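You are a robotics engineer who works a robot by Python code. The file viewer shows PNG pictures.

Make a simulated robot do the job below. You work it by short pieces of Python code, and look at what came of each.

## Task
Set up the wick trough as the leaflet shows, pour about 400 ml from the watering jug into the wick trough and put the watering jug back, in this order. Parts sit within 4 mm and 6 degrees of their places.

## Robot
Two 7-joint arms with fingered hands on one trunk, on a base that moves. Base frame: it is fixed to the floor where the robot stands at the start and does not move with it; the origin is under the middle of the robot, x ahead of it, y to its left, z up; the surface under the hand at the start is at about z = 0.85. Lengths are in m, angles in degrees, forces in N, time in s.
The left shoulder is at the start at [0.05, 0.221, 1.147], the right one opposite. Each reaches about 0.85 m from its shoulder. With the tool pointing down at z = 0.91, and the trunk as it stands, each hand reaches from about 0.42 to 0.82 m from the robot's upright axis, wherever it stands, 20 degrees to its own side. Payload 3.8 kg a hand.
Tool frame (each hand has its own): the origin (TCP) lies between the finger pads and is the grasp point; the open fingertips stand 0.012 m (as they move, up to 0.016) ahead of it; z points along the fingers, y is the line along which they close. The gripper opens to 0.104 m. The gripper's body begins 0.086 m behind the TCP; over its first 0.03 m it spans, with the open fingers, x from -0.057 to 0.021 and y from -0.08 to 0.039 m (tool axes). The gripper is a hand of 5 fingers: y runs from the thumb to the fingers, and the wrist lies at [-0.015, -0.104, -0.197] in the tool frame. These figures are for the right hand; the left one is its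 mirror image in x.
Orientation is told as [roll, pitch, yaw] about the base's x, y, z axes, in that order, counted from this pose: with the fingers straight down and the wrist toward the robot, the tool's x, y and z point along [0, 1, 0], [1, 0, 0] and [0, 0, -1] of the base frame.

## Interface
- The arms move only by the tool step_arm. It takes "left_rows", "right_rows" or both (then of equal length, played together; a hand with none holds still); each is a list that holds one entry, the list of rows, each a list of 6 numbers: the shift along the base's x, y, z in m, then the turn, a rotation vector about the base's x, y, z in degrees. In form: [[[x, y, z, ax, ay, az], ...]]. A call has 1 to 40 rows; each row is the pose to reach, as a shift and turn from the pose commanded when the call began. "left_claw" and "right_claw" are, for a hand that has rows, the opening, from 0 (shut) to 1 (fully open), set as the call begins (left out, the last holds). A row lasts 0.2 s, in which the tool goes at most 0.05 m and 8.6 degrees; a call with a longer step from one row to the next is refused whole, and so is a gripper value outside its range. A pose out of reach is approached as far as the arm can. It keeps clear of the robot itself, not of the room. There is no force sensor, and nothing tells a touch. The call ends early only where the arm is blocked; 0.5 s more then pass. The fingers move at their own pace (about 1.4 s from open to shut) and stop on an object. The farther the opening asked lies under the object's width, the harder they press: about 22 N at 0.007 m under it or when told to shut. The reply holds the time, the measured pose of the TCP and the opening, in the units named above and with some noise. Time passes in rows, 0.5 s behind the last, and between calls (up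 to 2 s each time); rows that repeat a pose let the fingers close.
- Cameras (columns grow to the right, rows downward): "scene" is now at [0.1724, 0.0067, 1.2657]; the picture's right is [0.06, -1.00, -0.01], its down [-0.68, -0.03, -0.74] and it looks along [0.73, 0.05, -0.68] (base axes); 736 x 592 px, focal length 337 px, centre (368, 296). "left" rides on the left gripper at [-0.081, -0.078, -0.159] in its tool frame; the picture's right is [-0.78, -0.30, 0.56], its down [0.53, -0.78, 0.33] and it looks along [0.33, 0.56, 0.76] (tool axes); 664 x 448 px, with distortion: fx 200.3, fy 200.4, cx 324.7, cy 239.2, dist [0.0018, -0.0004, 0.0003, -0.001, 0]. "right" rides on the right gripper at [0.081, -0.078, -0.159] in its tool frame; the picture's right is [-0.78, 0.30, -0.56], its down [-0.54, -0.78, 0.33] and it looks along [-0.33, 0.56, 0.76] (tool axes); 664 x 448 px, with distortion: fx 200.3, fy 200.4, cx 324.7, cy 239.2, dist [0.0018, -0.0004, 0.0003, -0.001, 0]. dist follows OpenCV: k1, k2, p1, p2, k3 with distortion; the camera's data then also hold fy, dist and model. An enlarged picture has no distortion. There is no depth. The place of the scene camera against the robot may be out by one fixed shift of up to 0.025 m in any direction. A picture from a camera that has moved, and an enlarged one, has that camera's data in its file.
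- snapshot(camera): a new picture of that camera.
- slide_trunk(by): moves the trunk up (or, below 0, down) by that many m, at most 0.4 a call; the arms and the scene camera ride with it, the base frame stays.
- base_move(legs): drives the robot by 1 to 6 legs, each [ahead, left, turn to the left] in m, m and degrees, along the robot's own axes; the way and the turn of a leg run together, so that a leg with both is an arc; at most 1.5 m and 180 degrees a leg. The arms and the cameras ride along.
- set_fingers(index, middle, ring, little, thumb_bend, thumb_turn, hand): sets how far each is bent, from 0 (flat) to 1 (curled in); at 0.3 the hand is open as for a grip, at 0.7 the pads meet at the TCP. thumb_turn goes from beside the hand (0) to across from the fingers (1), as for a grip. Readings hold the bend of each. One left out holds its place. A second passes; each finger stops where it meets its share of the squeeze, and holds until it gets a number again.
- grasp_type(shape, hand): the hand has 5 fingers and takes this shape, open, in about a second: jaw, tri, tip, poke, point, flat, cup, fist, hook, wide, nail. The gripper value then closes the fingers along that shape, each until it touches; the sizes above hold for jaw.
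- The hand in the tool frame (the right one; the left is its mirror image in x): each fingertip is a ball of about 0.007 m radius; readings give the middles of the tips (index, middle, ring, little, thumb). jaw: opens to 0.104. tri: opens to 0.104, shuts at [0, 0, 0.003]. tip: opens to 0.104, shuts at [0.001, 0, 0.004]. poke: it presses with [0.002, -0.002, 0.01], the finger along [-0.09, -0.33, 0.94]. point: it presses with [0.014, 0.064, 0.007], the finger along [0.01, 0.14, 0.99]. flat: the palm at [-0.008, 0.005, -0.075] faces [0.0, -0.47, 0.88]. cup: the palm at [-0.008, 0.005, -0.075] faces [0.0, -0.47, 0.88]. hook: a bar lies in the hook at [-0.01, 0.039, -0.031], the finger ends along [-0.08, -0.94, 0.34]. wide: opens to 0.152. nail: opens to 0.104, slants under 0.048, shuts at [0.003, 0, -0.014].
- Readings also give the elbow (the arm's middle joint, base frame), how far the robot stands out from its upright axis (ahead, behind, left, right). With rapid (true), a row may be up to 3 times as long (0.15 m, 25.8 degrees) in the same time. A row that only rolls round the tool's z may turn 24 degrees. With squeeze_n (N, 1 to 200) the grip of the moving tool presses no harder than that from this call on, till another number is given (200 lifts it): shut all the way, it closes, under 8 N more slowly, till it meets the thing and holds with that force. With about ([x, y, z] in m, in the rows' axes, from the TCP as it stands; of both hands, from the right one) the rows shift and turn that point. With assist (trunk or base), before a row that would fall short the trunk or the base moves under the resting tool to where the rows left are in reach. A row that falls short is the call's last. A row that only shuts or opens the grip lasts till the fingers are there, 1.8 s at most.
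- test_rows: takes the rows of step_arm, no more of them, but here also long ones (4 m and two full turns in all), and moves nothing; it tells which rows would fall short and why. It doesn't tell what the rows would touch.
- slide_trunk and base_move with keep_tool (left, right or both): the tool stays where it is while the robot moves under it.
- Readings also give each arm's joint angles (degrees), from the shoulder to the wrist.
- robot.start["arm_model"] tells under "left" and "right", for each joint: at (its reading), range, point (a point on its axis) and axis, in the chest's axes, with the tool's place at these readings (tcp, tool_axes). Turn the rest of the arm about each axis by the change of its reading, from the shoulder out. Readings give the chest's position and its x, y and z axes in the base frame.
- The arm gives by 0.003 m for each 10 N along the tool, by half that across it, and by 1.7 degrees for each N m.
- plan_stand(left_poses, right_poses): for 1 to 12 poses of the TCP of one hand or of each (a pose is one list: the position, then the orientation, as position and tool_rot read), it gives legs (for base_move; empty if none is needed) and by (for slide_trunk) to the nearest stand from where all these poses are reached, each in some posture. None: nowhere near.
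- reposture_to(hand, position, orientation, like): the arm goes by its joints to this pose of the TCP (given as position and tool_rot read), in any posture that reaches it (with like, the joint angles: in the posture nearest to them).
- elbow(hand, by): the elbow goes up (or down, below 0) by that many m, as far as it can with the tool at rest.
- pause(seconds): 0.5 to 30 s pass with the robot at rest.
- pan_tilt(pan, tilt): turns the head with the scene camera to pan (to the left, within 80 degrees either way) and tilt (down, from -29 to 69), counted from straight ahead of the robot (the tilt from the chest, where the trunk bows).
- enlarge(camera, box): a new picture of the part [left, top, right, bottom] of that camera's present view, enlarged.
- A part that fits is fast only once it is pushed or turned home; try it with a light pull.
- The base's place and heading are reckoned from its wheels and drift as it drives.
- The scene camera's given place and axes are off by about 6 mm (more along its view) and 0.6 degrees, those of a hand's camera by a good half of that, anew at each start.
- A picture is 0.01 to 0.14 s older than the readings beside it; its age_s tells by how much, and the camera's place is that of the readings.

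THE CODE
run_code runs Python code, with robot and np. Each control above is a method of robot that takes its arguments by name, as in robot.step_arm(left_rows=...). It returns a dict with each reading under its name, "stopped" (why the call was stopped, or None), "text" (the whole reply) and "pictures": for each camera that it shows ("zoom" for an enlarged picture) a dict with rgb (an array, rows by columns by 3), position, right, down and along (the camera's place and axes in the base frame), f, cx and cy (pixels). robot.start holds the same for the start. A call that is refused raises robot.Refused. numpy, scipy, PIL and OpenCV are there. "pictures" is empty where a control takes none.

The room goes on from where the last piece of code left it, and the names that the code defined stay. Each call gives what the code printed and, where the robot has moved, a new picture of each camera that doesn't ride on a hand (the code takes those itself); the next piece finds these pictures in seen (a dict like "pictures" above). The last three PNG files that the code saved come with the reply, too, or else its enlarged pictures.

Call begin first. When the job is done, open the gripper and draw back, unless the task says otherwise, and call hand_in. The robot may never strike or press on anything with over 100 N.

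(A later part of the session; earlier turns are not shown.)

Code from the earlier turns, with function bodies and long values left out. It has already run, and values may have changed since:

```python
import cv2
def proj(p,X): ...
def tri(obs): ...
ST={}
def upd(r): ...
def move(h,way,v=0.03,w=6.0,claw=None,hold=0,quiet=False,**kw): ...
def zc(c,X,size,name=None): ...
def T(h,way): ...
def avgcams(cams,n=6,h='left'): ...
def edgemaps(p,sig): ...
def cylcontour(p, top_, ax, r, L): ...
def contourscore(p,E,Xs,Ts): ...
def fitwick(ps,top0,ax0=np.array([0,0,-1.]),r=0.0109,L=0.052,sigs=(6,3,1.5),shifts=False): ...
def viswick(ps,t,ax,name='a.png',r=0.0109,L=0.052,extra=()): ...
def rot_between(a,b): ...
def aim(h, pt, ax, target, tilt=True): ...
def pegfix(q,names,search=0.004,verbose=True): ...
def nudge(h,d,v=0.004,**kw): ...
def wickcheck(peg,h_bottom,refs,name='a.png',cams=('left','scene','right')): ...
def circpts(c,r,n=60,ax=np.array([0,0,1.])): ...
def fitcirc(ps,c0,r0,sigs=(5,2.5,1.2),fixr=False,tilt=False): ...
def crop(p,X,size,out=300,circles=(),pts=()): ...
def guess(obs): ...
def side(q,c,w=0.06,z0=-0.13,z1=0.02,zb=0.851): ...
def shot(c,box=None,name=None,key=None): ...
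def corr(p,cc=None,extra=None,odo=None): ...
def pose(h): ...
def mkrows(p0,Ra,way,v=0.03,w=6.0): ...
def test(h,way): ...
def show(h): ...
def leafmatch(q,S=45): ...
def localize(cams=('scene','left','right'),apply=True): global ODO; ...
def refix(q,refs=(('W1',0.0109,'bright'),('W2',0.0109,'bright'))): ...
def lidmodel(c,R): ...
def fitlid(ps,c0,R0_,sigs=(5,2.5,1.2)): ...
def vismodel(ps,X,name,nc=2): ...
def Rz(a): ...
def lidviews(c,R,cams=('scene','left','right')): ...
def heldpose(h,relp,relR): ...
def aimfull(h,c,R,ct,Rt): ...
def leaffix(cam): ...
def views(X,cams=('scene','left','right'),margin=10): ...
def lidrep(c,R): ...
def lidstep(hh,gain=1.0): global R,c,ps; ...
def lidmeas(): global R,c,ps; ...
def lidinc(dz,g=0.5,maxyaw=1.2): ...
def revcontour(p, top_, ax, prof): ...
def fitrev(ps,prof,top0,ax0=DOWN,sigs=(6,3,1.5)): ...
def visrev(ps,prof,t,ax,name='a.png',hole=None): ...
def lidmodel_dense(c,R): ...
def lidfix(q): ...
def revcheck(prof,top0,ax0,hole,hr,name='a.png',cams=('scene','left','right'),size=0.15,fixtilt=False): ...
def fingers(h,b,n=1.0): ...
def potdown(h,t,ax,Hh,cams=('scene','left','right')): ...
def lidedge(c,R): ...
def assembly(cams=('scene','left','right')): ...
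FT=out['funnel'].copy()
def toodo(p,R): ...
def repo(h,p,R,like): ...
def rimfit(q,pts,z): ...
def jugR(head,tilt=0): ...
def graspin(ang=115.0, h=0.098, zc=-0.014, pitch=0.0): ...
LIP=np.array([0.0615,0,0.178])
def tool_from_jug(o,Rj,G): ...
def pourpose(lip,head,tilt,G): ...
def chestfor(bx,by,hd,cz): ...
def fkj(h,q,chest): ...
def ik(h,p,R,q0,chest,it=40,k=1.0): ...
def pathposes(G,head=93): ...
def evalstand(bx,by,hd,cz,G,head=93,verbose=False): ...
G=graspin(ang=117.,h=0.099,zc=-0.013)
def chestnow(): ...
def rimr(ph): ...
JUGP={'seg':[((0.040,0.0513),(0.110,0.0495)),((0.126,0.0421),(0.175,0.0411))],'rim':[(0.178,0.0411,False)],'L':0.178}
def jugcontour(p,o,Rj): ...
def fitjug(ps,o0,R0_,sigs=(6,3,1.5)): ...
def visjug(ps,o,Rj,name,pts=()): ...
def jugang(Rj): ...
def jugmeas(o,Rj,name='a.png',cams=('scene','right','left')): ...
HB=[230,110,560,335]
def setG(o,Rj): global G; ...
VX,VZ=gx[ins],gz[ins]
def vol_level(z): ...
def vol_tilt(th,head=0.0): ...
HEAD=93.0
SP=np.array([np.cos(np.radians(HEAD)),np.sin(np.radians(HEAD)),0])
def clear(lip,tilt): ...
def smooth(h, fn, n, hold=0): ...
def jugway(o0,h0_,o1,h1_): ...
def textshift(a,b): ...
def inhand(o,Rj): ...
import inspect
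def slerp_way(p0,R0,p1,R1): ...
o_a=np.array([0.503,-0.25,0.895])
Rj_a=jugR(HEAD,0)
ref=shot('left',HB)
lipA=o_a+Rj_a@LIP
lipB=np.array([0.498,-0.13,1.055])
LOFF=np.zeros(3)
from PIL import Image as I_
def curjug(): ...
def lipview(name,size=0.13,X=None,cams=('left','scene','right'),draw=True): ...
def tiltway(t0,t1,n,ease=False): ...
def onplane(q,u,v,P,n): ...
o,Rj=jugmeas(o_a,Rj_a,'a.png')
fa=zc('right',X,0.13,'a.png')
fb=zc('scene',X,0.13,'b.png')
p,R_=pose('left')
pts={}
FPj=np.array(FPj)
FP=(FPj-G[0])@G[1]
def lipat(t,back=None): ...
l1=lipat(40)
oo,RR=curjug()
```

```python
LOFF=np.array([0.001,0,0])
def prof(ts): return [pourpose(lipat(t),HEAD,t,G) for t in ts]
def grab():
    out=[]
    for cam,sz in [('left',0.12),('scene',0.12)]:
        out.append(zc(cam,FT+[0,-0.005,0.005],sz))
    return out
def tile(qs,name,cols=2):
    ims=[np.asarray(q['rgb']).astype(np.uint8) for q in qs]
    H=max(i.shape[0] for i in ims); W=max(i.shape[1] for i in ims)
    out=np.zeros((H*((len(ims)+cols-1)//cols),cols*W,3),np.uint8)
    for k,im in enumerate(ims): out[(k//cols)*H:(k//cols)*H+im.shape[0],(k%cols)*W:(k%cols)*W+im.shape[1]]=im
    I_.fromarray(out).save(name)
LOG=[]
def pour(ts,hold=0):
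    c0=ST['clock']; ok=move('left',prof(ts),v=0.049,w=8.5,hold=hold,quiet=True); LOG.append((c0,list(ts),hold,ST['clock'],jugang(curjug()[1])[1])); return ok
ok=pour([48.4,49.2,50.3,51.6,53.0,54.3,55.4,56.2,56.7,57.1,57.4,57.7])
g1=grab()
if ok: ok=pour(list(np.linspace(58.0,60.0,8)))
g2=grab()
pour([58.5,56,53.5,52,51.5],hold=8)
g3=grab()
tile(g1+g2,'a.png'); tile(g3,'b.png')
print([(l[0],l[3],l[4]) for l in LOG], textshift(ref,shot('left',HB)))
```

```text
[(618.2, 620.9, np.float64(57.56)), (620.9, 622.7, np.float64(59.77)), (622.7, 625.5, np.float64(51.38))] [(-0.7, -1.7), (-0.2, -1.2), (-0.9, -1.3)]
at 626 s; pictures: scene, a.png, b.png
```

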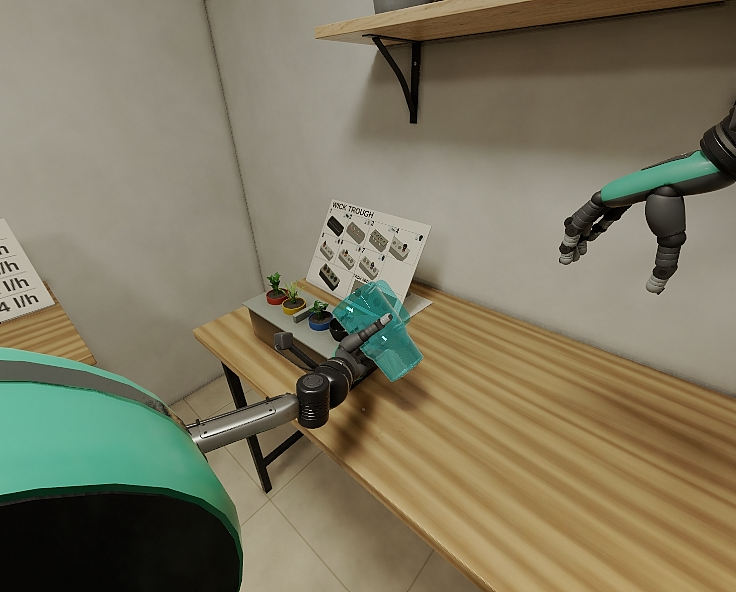

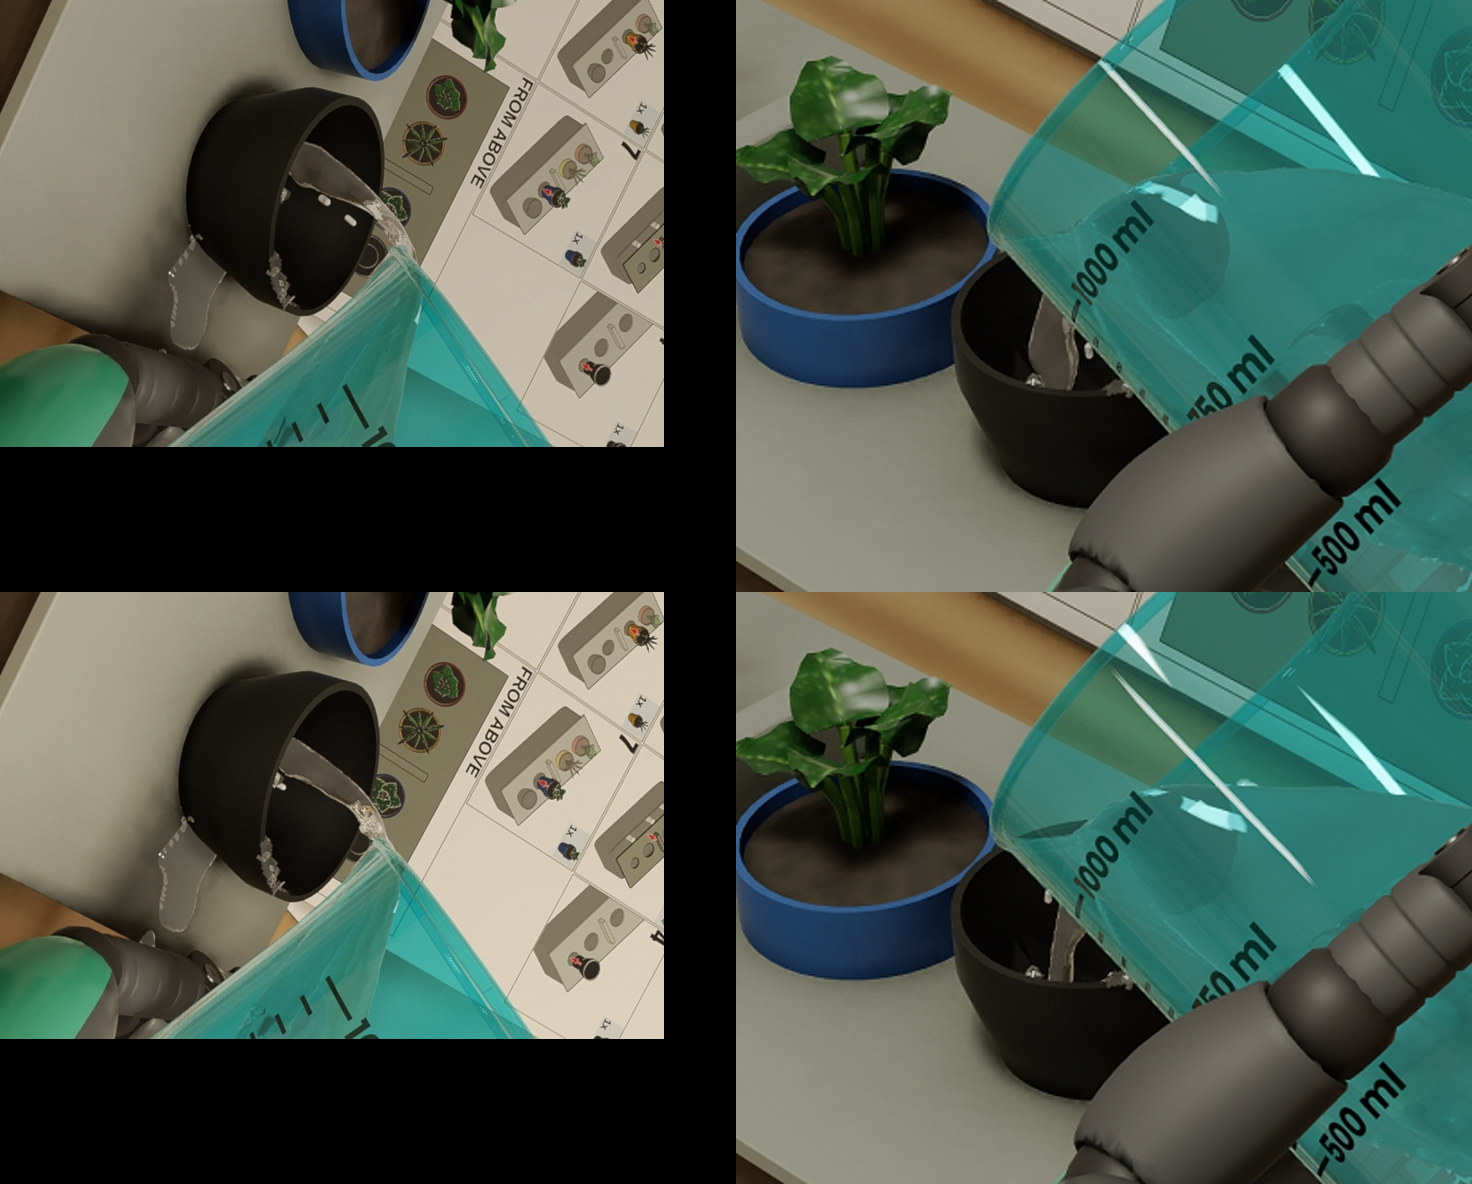

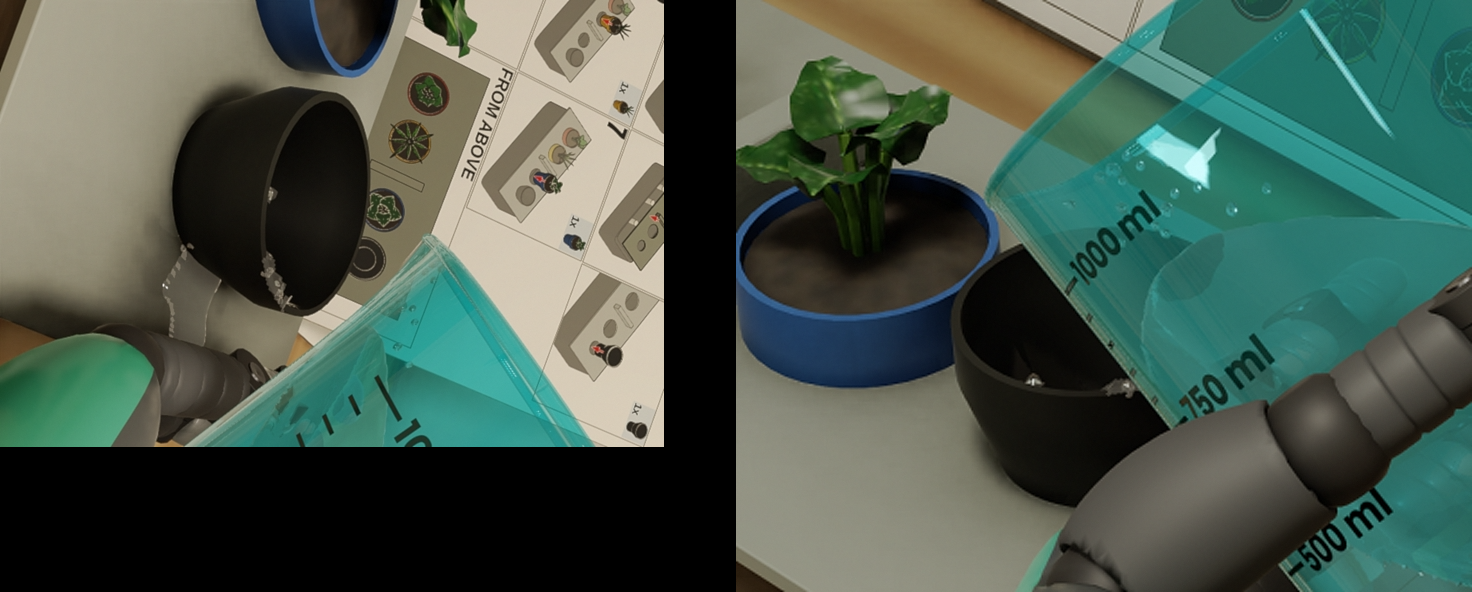

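```python
upd(robot.pause(seconds=2))
tl1=[zc(c,curjug()[0]+curjug()[1][:,2]*0.1,0.2) for c in ['left','scene','right']]; tl1j=curjug()
def upright(t0):
    move('left',tiltway(t0,40,max(8,int((t0-40)*1.0)),True),v=0.049,w=8.5,quiet=True)
    l1=lipat(40)
    smooth('left',lambda s:pourpose(l1+(lipB-l1)*s,HEAD,40-8*s,G),16)
    smooth('left',lambda s:pourpose(lipB+(lipA-lipB)*s,HEAD,32-32*s,G),26,hold=5)
    upd(robot.pause(seconds=4))
upright(51.5)
print(textshift(ref,shot('left',HB)))
o,Rj=jugmeas(o_a,Rj_a,'a.png')
qs=zc('scene',o+[0,0,0.085],0.11,'b.png'); ql=zc('left',o+[-0.02,0,0.09],0.10,'c.png'); qr=zc('right',o+[0,0,0.085],0.13)
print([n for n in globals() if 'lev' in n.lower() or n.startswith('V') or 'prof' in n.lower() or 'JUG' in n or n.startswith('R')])
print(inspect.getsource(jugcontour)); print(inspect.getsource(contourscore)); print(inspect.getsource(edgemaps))
```

```text
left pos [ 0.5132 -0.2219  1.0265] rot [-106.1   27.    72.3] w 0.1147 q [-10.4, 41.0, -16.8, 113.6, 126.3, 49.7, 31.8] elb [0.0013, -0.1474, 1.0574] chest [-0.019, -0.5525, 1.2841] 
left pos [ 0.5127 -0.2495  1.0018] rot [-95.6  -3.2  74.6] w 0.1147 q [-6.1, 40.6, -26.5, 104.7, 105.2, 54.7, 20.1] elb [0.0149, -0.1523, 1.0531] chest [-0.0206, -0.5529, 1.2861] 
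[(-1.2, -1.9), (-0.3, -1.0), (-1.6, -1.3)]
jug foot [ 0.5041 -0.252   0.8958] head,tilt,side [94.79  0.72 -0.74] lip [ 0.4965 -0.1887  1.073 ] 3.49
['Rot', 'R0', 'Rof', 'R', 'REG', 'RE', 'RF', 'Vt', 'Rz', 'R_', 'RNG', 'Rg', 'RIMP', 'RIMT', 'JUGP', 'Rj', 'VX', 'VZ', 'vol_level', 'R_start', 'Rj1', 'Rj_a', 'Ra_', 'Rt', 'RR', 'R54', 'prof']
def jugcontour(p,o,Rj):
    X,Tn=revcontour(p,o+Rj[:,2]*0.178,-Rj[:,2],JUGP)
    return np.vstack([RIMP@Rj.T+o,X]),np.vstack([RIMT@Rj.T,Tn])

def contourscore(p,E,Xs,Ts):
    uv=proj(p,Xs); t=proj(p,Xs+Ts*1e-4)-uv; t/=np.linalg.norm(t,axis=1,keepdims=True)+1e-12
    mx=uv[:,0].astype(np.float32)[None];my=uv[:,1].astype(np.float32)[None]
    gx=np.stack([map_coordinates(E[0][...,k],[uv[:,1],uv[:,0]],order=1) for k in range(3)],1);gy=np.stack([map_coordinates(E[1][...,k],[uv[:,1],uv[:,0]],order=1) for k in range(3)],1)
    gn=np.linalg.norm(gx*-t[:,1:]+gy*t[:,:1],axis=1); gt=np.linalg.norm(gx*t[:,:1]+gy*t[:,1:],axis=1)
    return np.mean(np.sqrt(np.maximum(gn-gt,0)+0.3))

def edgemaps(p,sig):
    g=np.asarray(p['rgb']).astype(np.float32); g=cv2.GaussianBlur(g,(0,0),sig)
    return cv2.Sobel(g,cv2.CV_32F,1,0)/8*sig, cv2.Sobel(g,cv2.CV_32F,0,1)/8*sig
at 644 s; pictures: scene, a.png, b.png, c.png
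```

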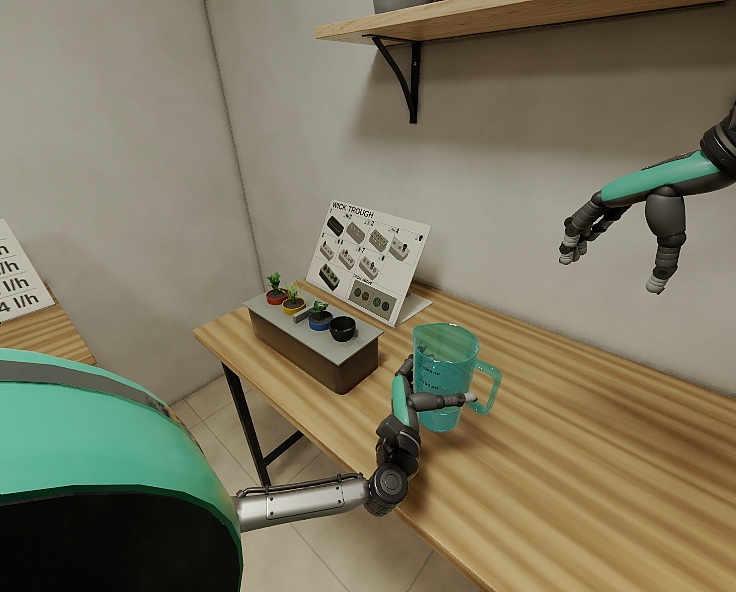

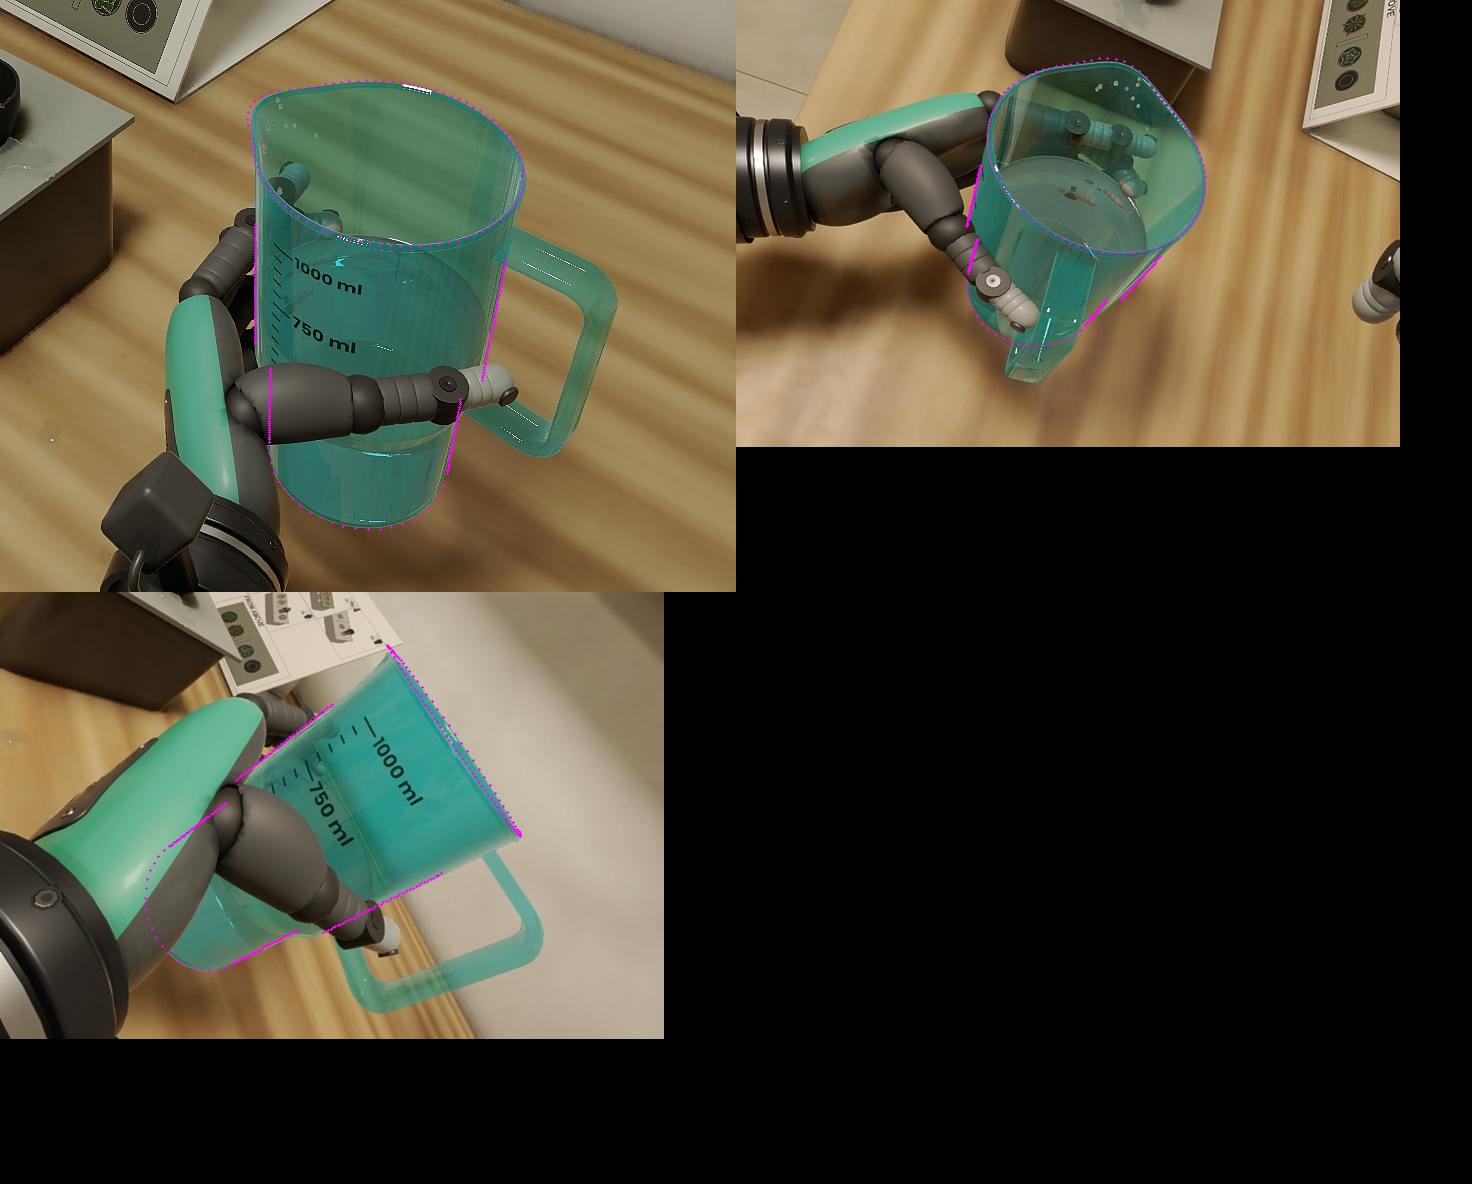

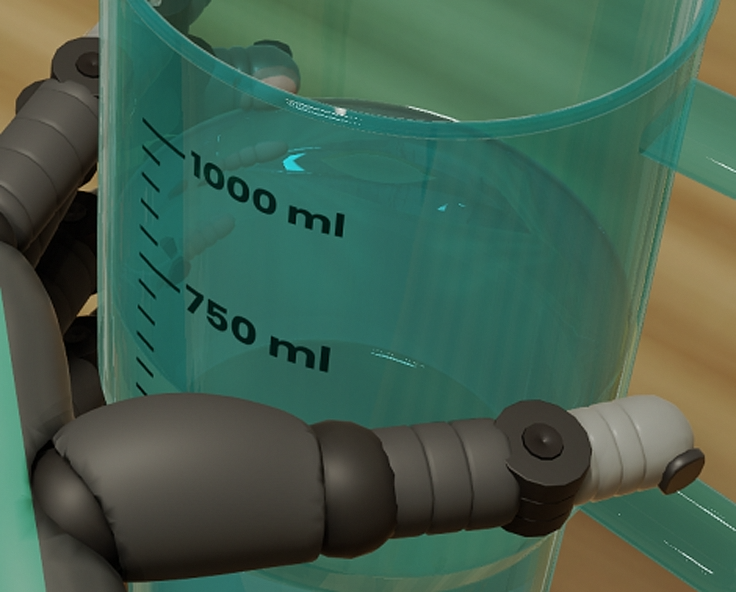

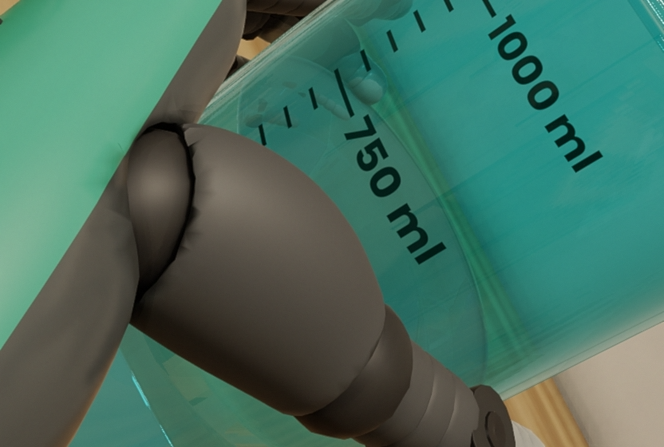

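```python
print(JUGP)
zs=np.unique(VZ); cnt=np.array([(VZ==z).sum() for z in zs]); rin=np.sqrt(cnt/np.pi)*1e-3
print(np.c_[zs,rin][::10])
def wcontour(o,Rj,zw):
    # horizontal plane at world height zw cut with the inner wall
    a=np.linspace(0,2*np.pi,180,endpoint=False); out=[]
    zg=np.linspace(zs[0],0.15,300); rg=np.interp(zg,zs,rin)
    for t in a:
        P=np.c_[rg*np.cos(t),rg*np.sin(t),zg]@Rj.T+o; d=P[:,2]-zw
        k=np.where(d[:-1]*d[1:]<=0)[0]
        if len(k): k=k[0]; out.append(P[k]+(P[k+1]-P[k])*d[k]/(d[k]-d[k+1]))
    X=np.array(out); Tn=np.gradient(X,axis=0); Tn/=np.linalg.norm(Tn,axis=1,keepdims=True)
    return X,Tn
def volat(o,Rj,zw): return np.clip((zw-(o[2]+VX*Rj[2,0]+VZ*Rj[2,2]))/0.001+0.5,0,1).sum()*1e-3
def levelfit(qs_,o,Rj,z0,z1,name=None,sig=1.5):
    zz=np.arange(z0,z1,0.0003); C=[wcontour(o,Rj,z) for z in zz]; res=[]; ims=[]
    for q in qs_:
        E=edgemaps(q,sig); sc=np.array([contourscore(q,E,*c) for c in C]); k=sc.argmax()
        res.append(zz[k]); print(q.get('cam'),'level',round((zz[k]-o[2])*1000,1),'vol',round(volat(o,Rj,zz[k])),'score',round(sc[k],2),'median',round(np.median(sc),2))
        im=np.asarray(q['rgb']).astype(np.uint8).copy()
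        for u,v in proj(q,C[k][0][::4]): cv2.circle(im,(int(round(u)),int(round(v))),1,(255,0,255),-1)
        ims.append({'rgb':im})
    if name: tile(ims,name)
    return res
levelfit([qs,ql,qr],o,Rj,o[2]+0.080,o[2]+0.10,'a.png')
oo,RR=tl1j
levelfit(tl1,oo,RR,FT[2]+0.012,FT[2]+0.042,'b.png')
```

```text
{'seg': [((0.04, 0.0513), (0.11, 0.0495)), ((0.126, 0.0421), (0.175, 0.0411))], 'rim': [(0.178, 0.0411, False)], 'L': 0.178}
[[0.0015 0.04  ]
 [0.0115 0.0401]
 [0.0215 0.0403]
 [0.0315 0.0404]
 [0.0415 0.0406]
 [0.0515 0.0408]
 [0.0615 0.0452]
 [0.0715 0.0483]
 [0.0815 0.0485]
 [0.0915 0.0488]
 [0.1015 0.0489]
 [0.1115 0.0492]
 [0.1215 0.0494]
 [0.1315 0.0498]
 [0.1415 0.05  ]
 [0.1515 0.0505]
 [0.1615 0.0511]
 [0.1715 0.0518]]
scene level 92.0 vol 538 score 2.04 median 1.25
left level 81.8 vol 462 score 1.49 median 1.22
right level 93.5 vol 549 score 2.57 median 1.64
left level 53.9 vol 515 score 1.86 median 1.24
scene level 55.7 vol 535 score 1.73 median 1.2
right level 56.0 vol 538 score 1.98 median 1.4
at 644 s; pictures: a.png, b.png
```

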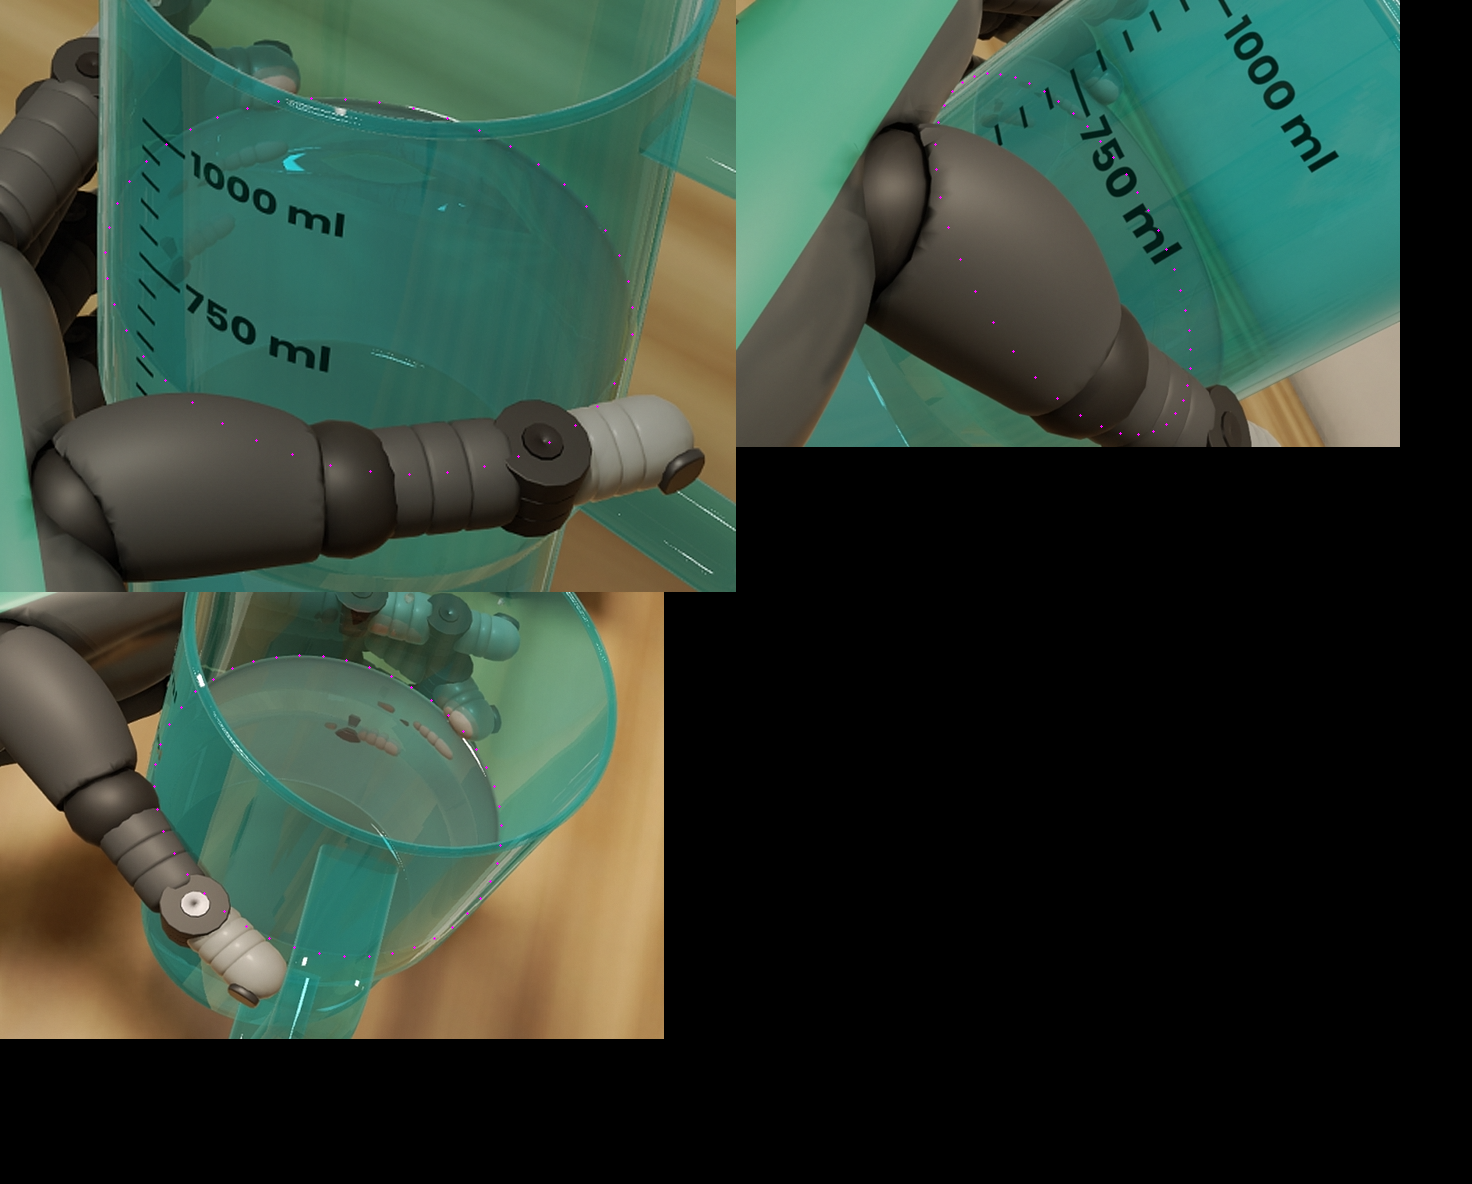

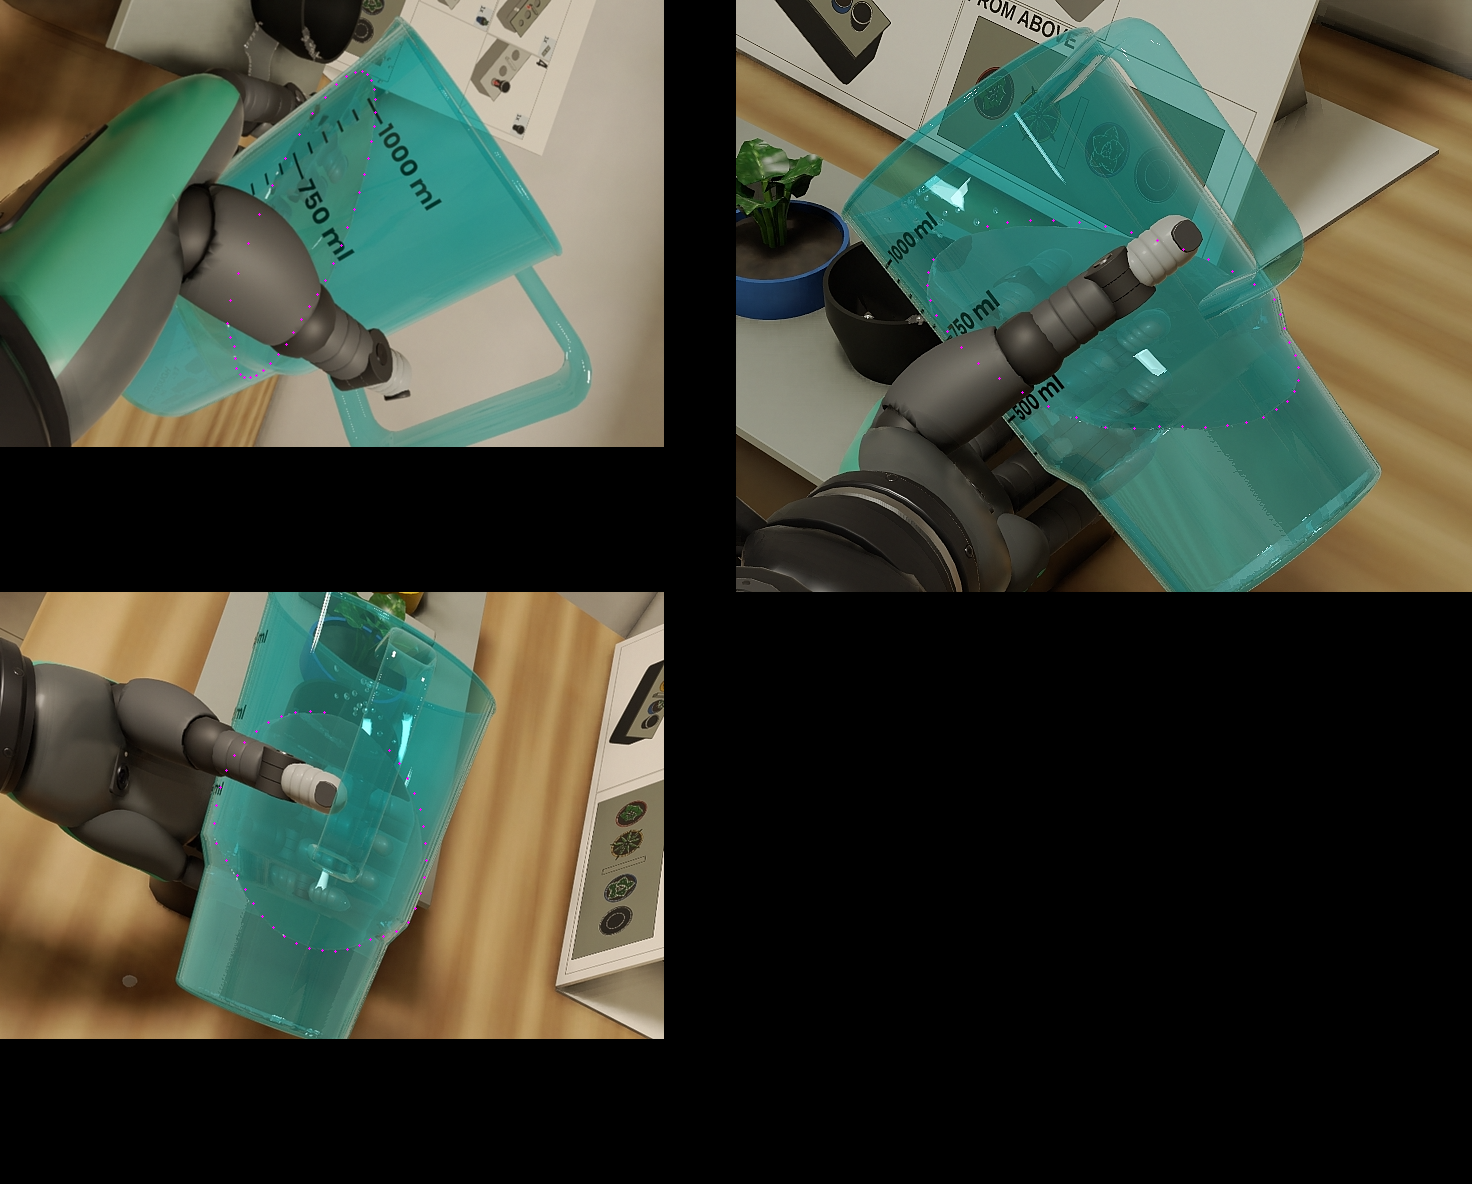

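```python
from scipy.interpolate import RegularGridInterpolator
from scipy.optimize import brentq, least_squares
THS=np.arange(44,82,1.0); HS=np.arange(-0.03,0.0301,0.001)
TAB=[]
for th in THS:
    s,c_=np.sin(np.radians(th)),np.cos(np.radians(th)); hh=np.sort((VZ*c_-VX*s)-(0.1765*c_-0.0615*s)); TAB.append(np.searchsorted(hh,HS)*1e-3)
TAB=np.array(TAB)
def headof(th,V):
    i=int(np.clip(np.floor(th-44),0,len(THS)-2)); f=th-THS[i]; row=TAB[i]*(1-f)+TAB[i+1]*f
    return np.interp(V,row+np.arange(len(row))*1e-9,HS)*1000
def simflow(calls,t_start,V,k,h0,n,trace=False):
    tt=[0];aa=[t_start]
    for ts in calls:
        for a in ts: tt.append(tt[-1]+0.2); aa.append(a)
        tt.append(tt[-1]+0.3); aa.append(aa[-1])
    tr=[]
    for t in np.arange(0,tt[-1]+0.5,0.02):
        th=np.interp(t-0.2,tt,aa)-0.15; Q=k*max(headof(th,V)-h0,0)**n; V-=Q*0.02; tr.append((t,th,V,Q))
    return np.array(tr) if trace else V
C1=[list(np.linspace(44,54,31)[1:]),[54-8*(0.5-0.5*np.cos(np.pi*i/5)) for i in range(1,6)]]
C2=[l[1] for l in LOG[:3]]
FITS=[]
for n in [1.5,2.0,2.5]:
  for V1 in [645,649,653]:
    r=least_squares(lambda x:[simflow(C1,44,659,np.exp(x[0]),x[1],n)-V1,simflow(C2,48,V1,np.exp(x[0]),x[1],n)-541],[np.log(25/6**n),5.0],diff_step=1e-3)
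    k,h0=np.exp(r.x[0]),r.x[1]; tr=simflow(C2,48,V1,k,h0,n,True); FITS.append((k,h0,n))
    print(n,V1,round(k,3),round(h0,2),np.round(r.fun,1),'Qmax',round(tr[:,3].max(),1))
def mainprof(tend):
    a=[53.4,54.2,55.3,56.6,58.0,59.2,60.1,60.7,61.1]; n=int(round((tend-61.1)/0.24)); b=list(np.linspace(61.1,tend,n+1)[1:]); full=a+b
    return [full[:26],full[26:],[tend-1.5,tend-4,tend-6.5,tend-8,tend-8.5]]
for te in [69,70,70.5,71,71.5,72]:
    print(te,[round(simflow(mainprof(te),53,541,*f)) for f in FITS], 'Qmax',round(simflow(mainprof(te),53,541,*FITS[4],True)[:,3].max(),1))
```

```text
1.5 645 3.147 4.55 [ 0. -0.] Qmax 35.4
1.5 649 4.872 5.57 [ 0. -0.] Qmax 40.2
1.5 653 8.659 6.54 [ 0. -0.] Qmax 48.1
2.0 645 1.045 3.67 [ 0. -0.] Qmax 36.1
2.0 649 1.883 4.93 [ 0. -0.] Qmax 41.6
2.0 653 4.157 6.13 [ 0. -0.] Qmax 50.9
2.5 645 0.311 2.8 [-0.  0.] Qmax 36.6
2.5 649 0.652 4.29 [0. 0.] Qmax 42.6
2.5 653 1.79 5.72 [ 0. -0.] Qmax 53.2
69 [311, 310, 309, 310, 310, 309, 310, 310, 309] Qmax 32.1
70 [285, 284, 284, 285, 284, 284, 285, 284, 283] Qmax 32.1
70.5 [272, 271, 271, 272, 271, 271, 272, 271, 271] Qmax 32.1
71 [259, 259, 258, 259, 259, 258, 259, 259, 258] Qmax 32.1
71.5 [247, 246, 246, 247, 246, 246, 247, 246, 246] Qmax 32.1
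72 [235, 234, 234, 234, 234, 234, 234, 234, 234] Qmax 32.1
at 644 s; pictures: none, as the robot has not moved
```

```python
def topour(t1):
    smooth('left',lambda s:pourpose(lipA+(lipB-lipA)*s,HEAD,36*s,G),26)
    l1=lipat(40)
    smooth('left',lambda s:pourpose(lipB+(l1-lipB)*s,HEAD,36+4*s,G),20)
    move('left',tiltway(40,t1,min(34,int((t1-40)*2)),True),v=0.049,w=8.5,hold=6)
    oo,RR=curjug(); print(oo+RR@LIP-FT, jugang(RR), textshift(ref,shot('left',HB)))
topour(53)
print(T('left',prof([58,64,68,71])))
lipview('a.png',0.14)
```

```text
left pos [ 0.5129 -0.2236  1.0341] rot [-107.9   30.5   71.4] w 0.1147 q [-10.6, 40.6, -15.8, 115.2, 129.4, 49.5, 31.9] elb [-0.0, -0.149, 1.0582] chest [-0.0192, -0.5523, 1.2848] 
left pos [ 0.5102 -0.119   1.0338] rot [-109.7   34.    70.7] w 0.1147 q [-18.6, 49.4, -2.6, 110.1, 134.7, 38.5, 43.5] elb [-0.0175, -0.1111, 1.0948] chest [-0.0192, -0.552, 1.2852] 
left pos [ 0.5087 -0.0917  1.0289] rot [-116.8   46.3   65.9] w 0.1147 q [-21.4, 50.5, 2.6, 108.8, 143.7, 32.1, 50.3] elb [-0.0215, -0.1048, 1.1014] chest [-0.0192, -0.552, 1.2847] 
[ 0.0009 -0.0011  0.0333] [92.74 53.03  0.23] [(-1.1, -2.2), (-0.2, -1.4), (-1.3, -1.6)]
every row is in reach
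left fingertips at the last pose, as now bent (base frame): [[0.527, -0.059, 0.985], [0.531, -0.085, 0.995], [0.532, -0.106, 0.987], [0.518, -0.124, 0.979], [0.489, -0.117, 1.095]]
at 660 s; pictures: scene, a.png
```

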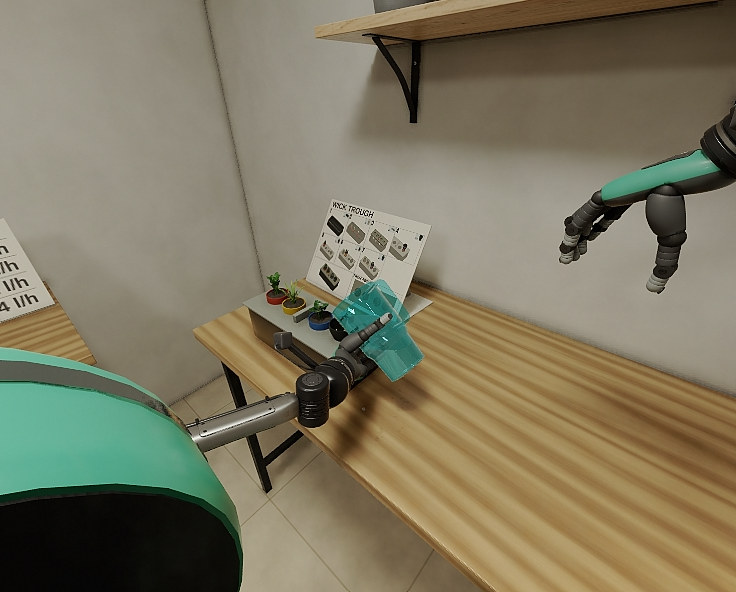

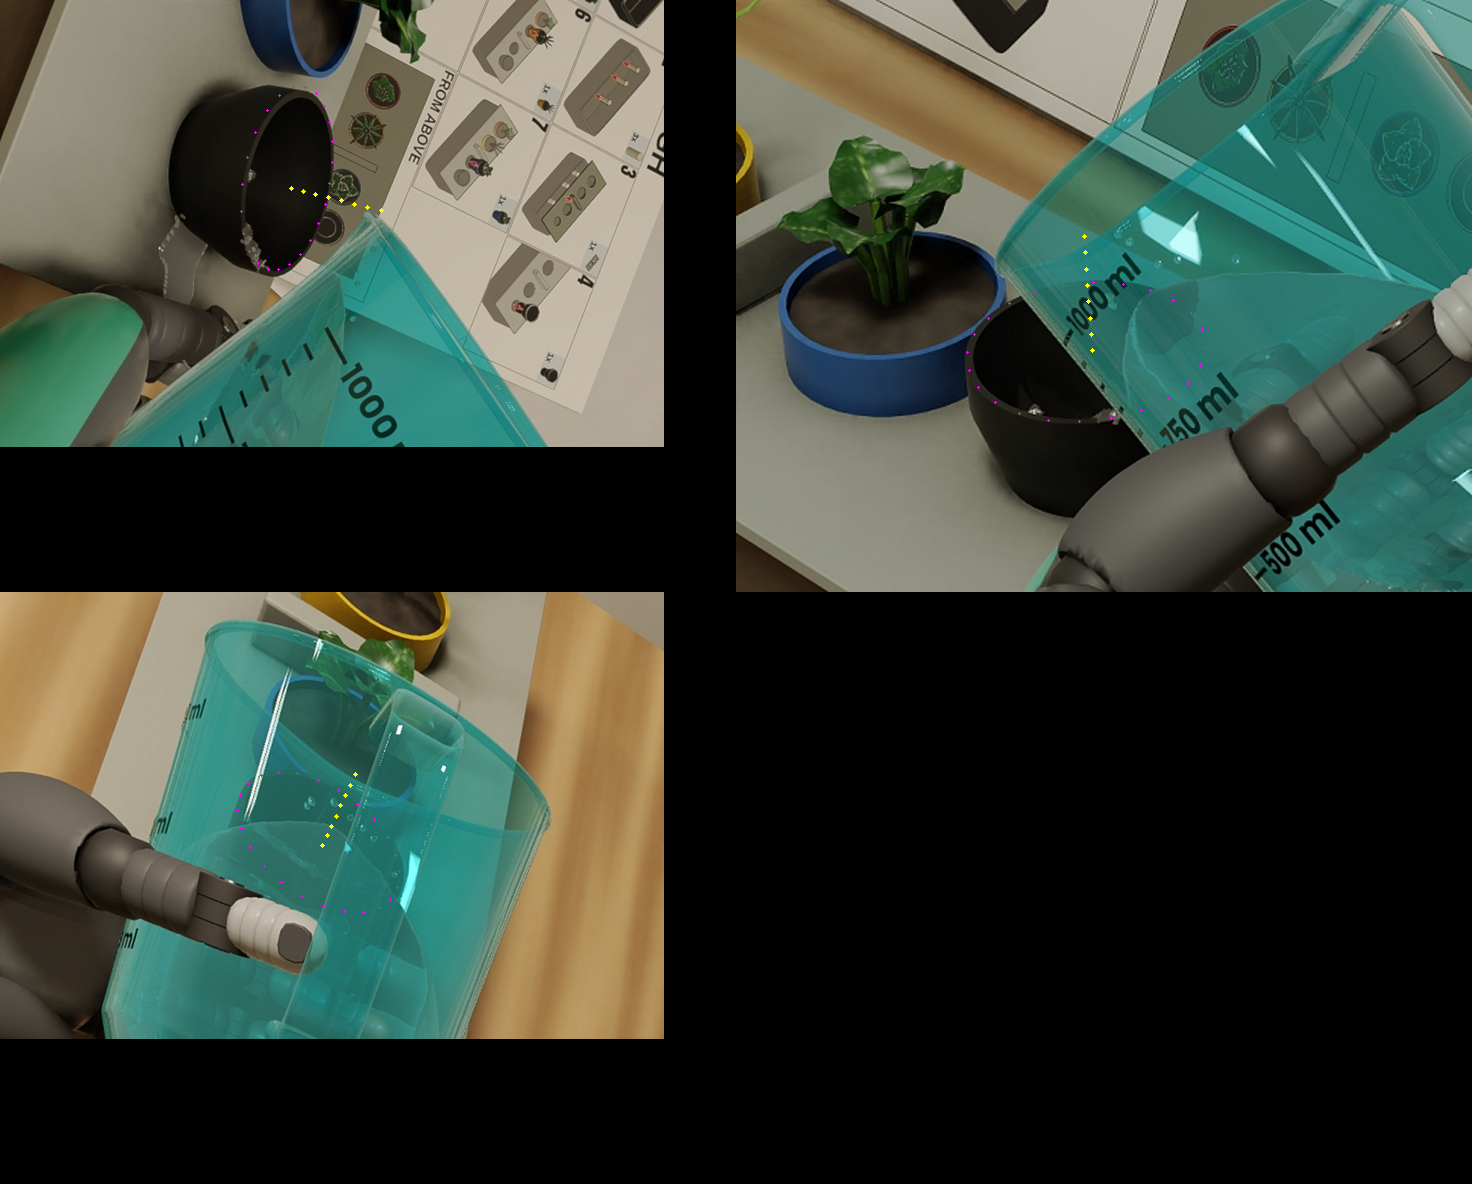

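```python
def lipat(t,back=None):
    h=np.interp(t,[35,40,44,48,52,56,60,65,72,80],[0.070,0.060,0.052,0.043,0.034,0.027,0.022,0.017,0.014,0.014])
    b=np.interp(t,[35,40,44,48,60,63,80],[0.045,0.030,0.014,0.001,0.001,0.004,0.004]) if back is None else back
    return FT-SP*b+[0,0,h]+LOFF
MP=mainprof(70.5)
ok=pour(MP[0]); g1=grab()
if ok: ok=pour(MP[1])
g2=grab()
if ok: pour(MP[2],hold=10)
else: move('left',prof([56]),v=0.02,w=3,hold=8)
g3=grab()
tile(g1+g2,'a.png'); tile(g3,'b.png')
print([(l[0],l[3],l[4]) for l in LOG[3:]], textshift(ref,shot('left',HB)))
upd(robot.pause(seconds=3))
oo,RR=curjug(); tl2=[zc(c,oo+RR[:,2]*0.1,0.2) for c in ['left','scene','right']]
levelfit(tl2,oo,RR,FT[2]-0.005,FT[2]+0.022,'c.png')
```

```text
[(659.8, 665.1, np.float64(65.15)), (665.1, 669.7, np.float64(70.3)), (669.7, 672.9, np.float64(62.05))] [(-0.9, -2.8), (0.2, -1.6), (-1.4, -2.1)]
left level 21.3 vol 284 score 1.9 median 1.34
scene level 7.2 vol 142 score 1.82 median 1.33
right level 17.4 vol 240 score 2.32 median 1.75
at 676 s; pictures: scene, a.png, b.png, c.png
```

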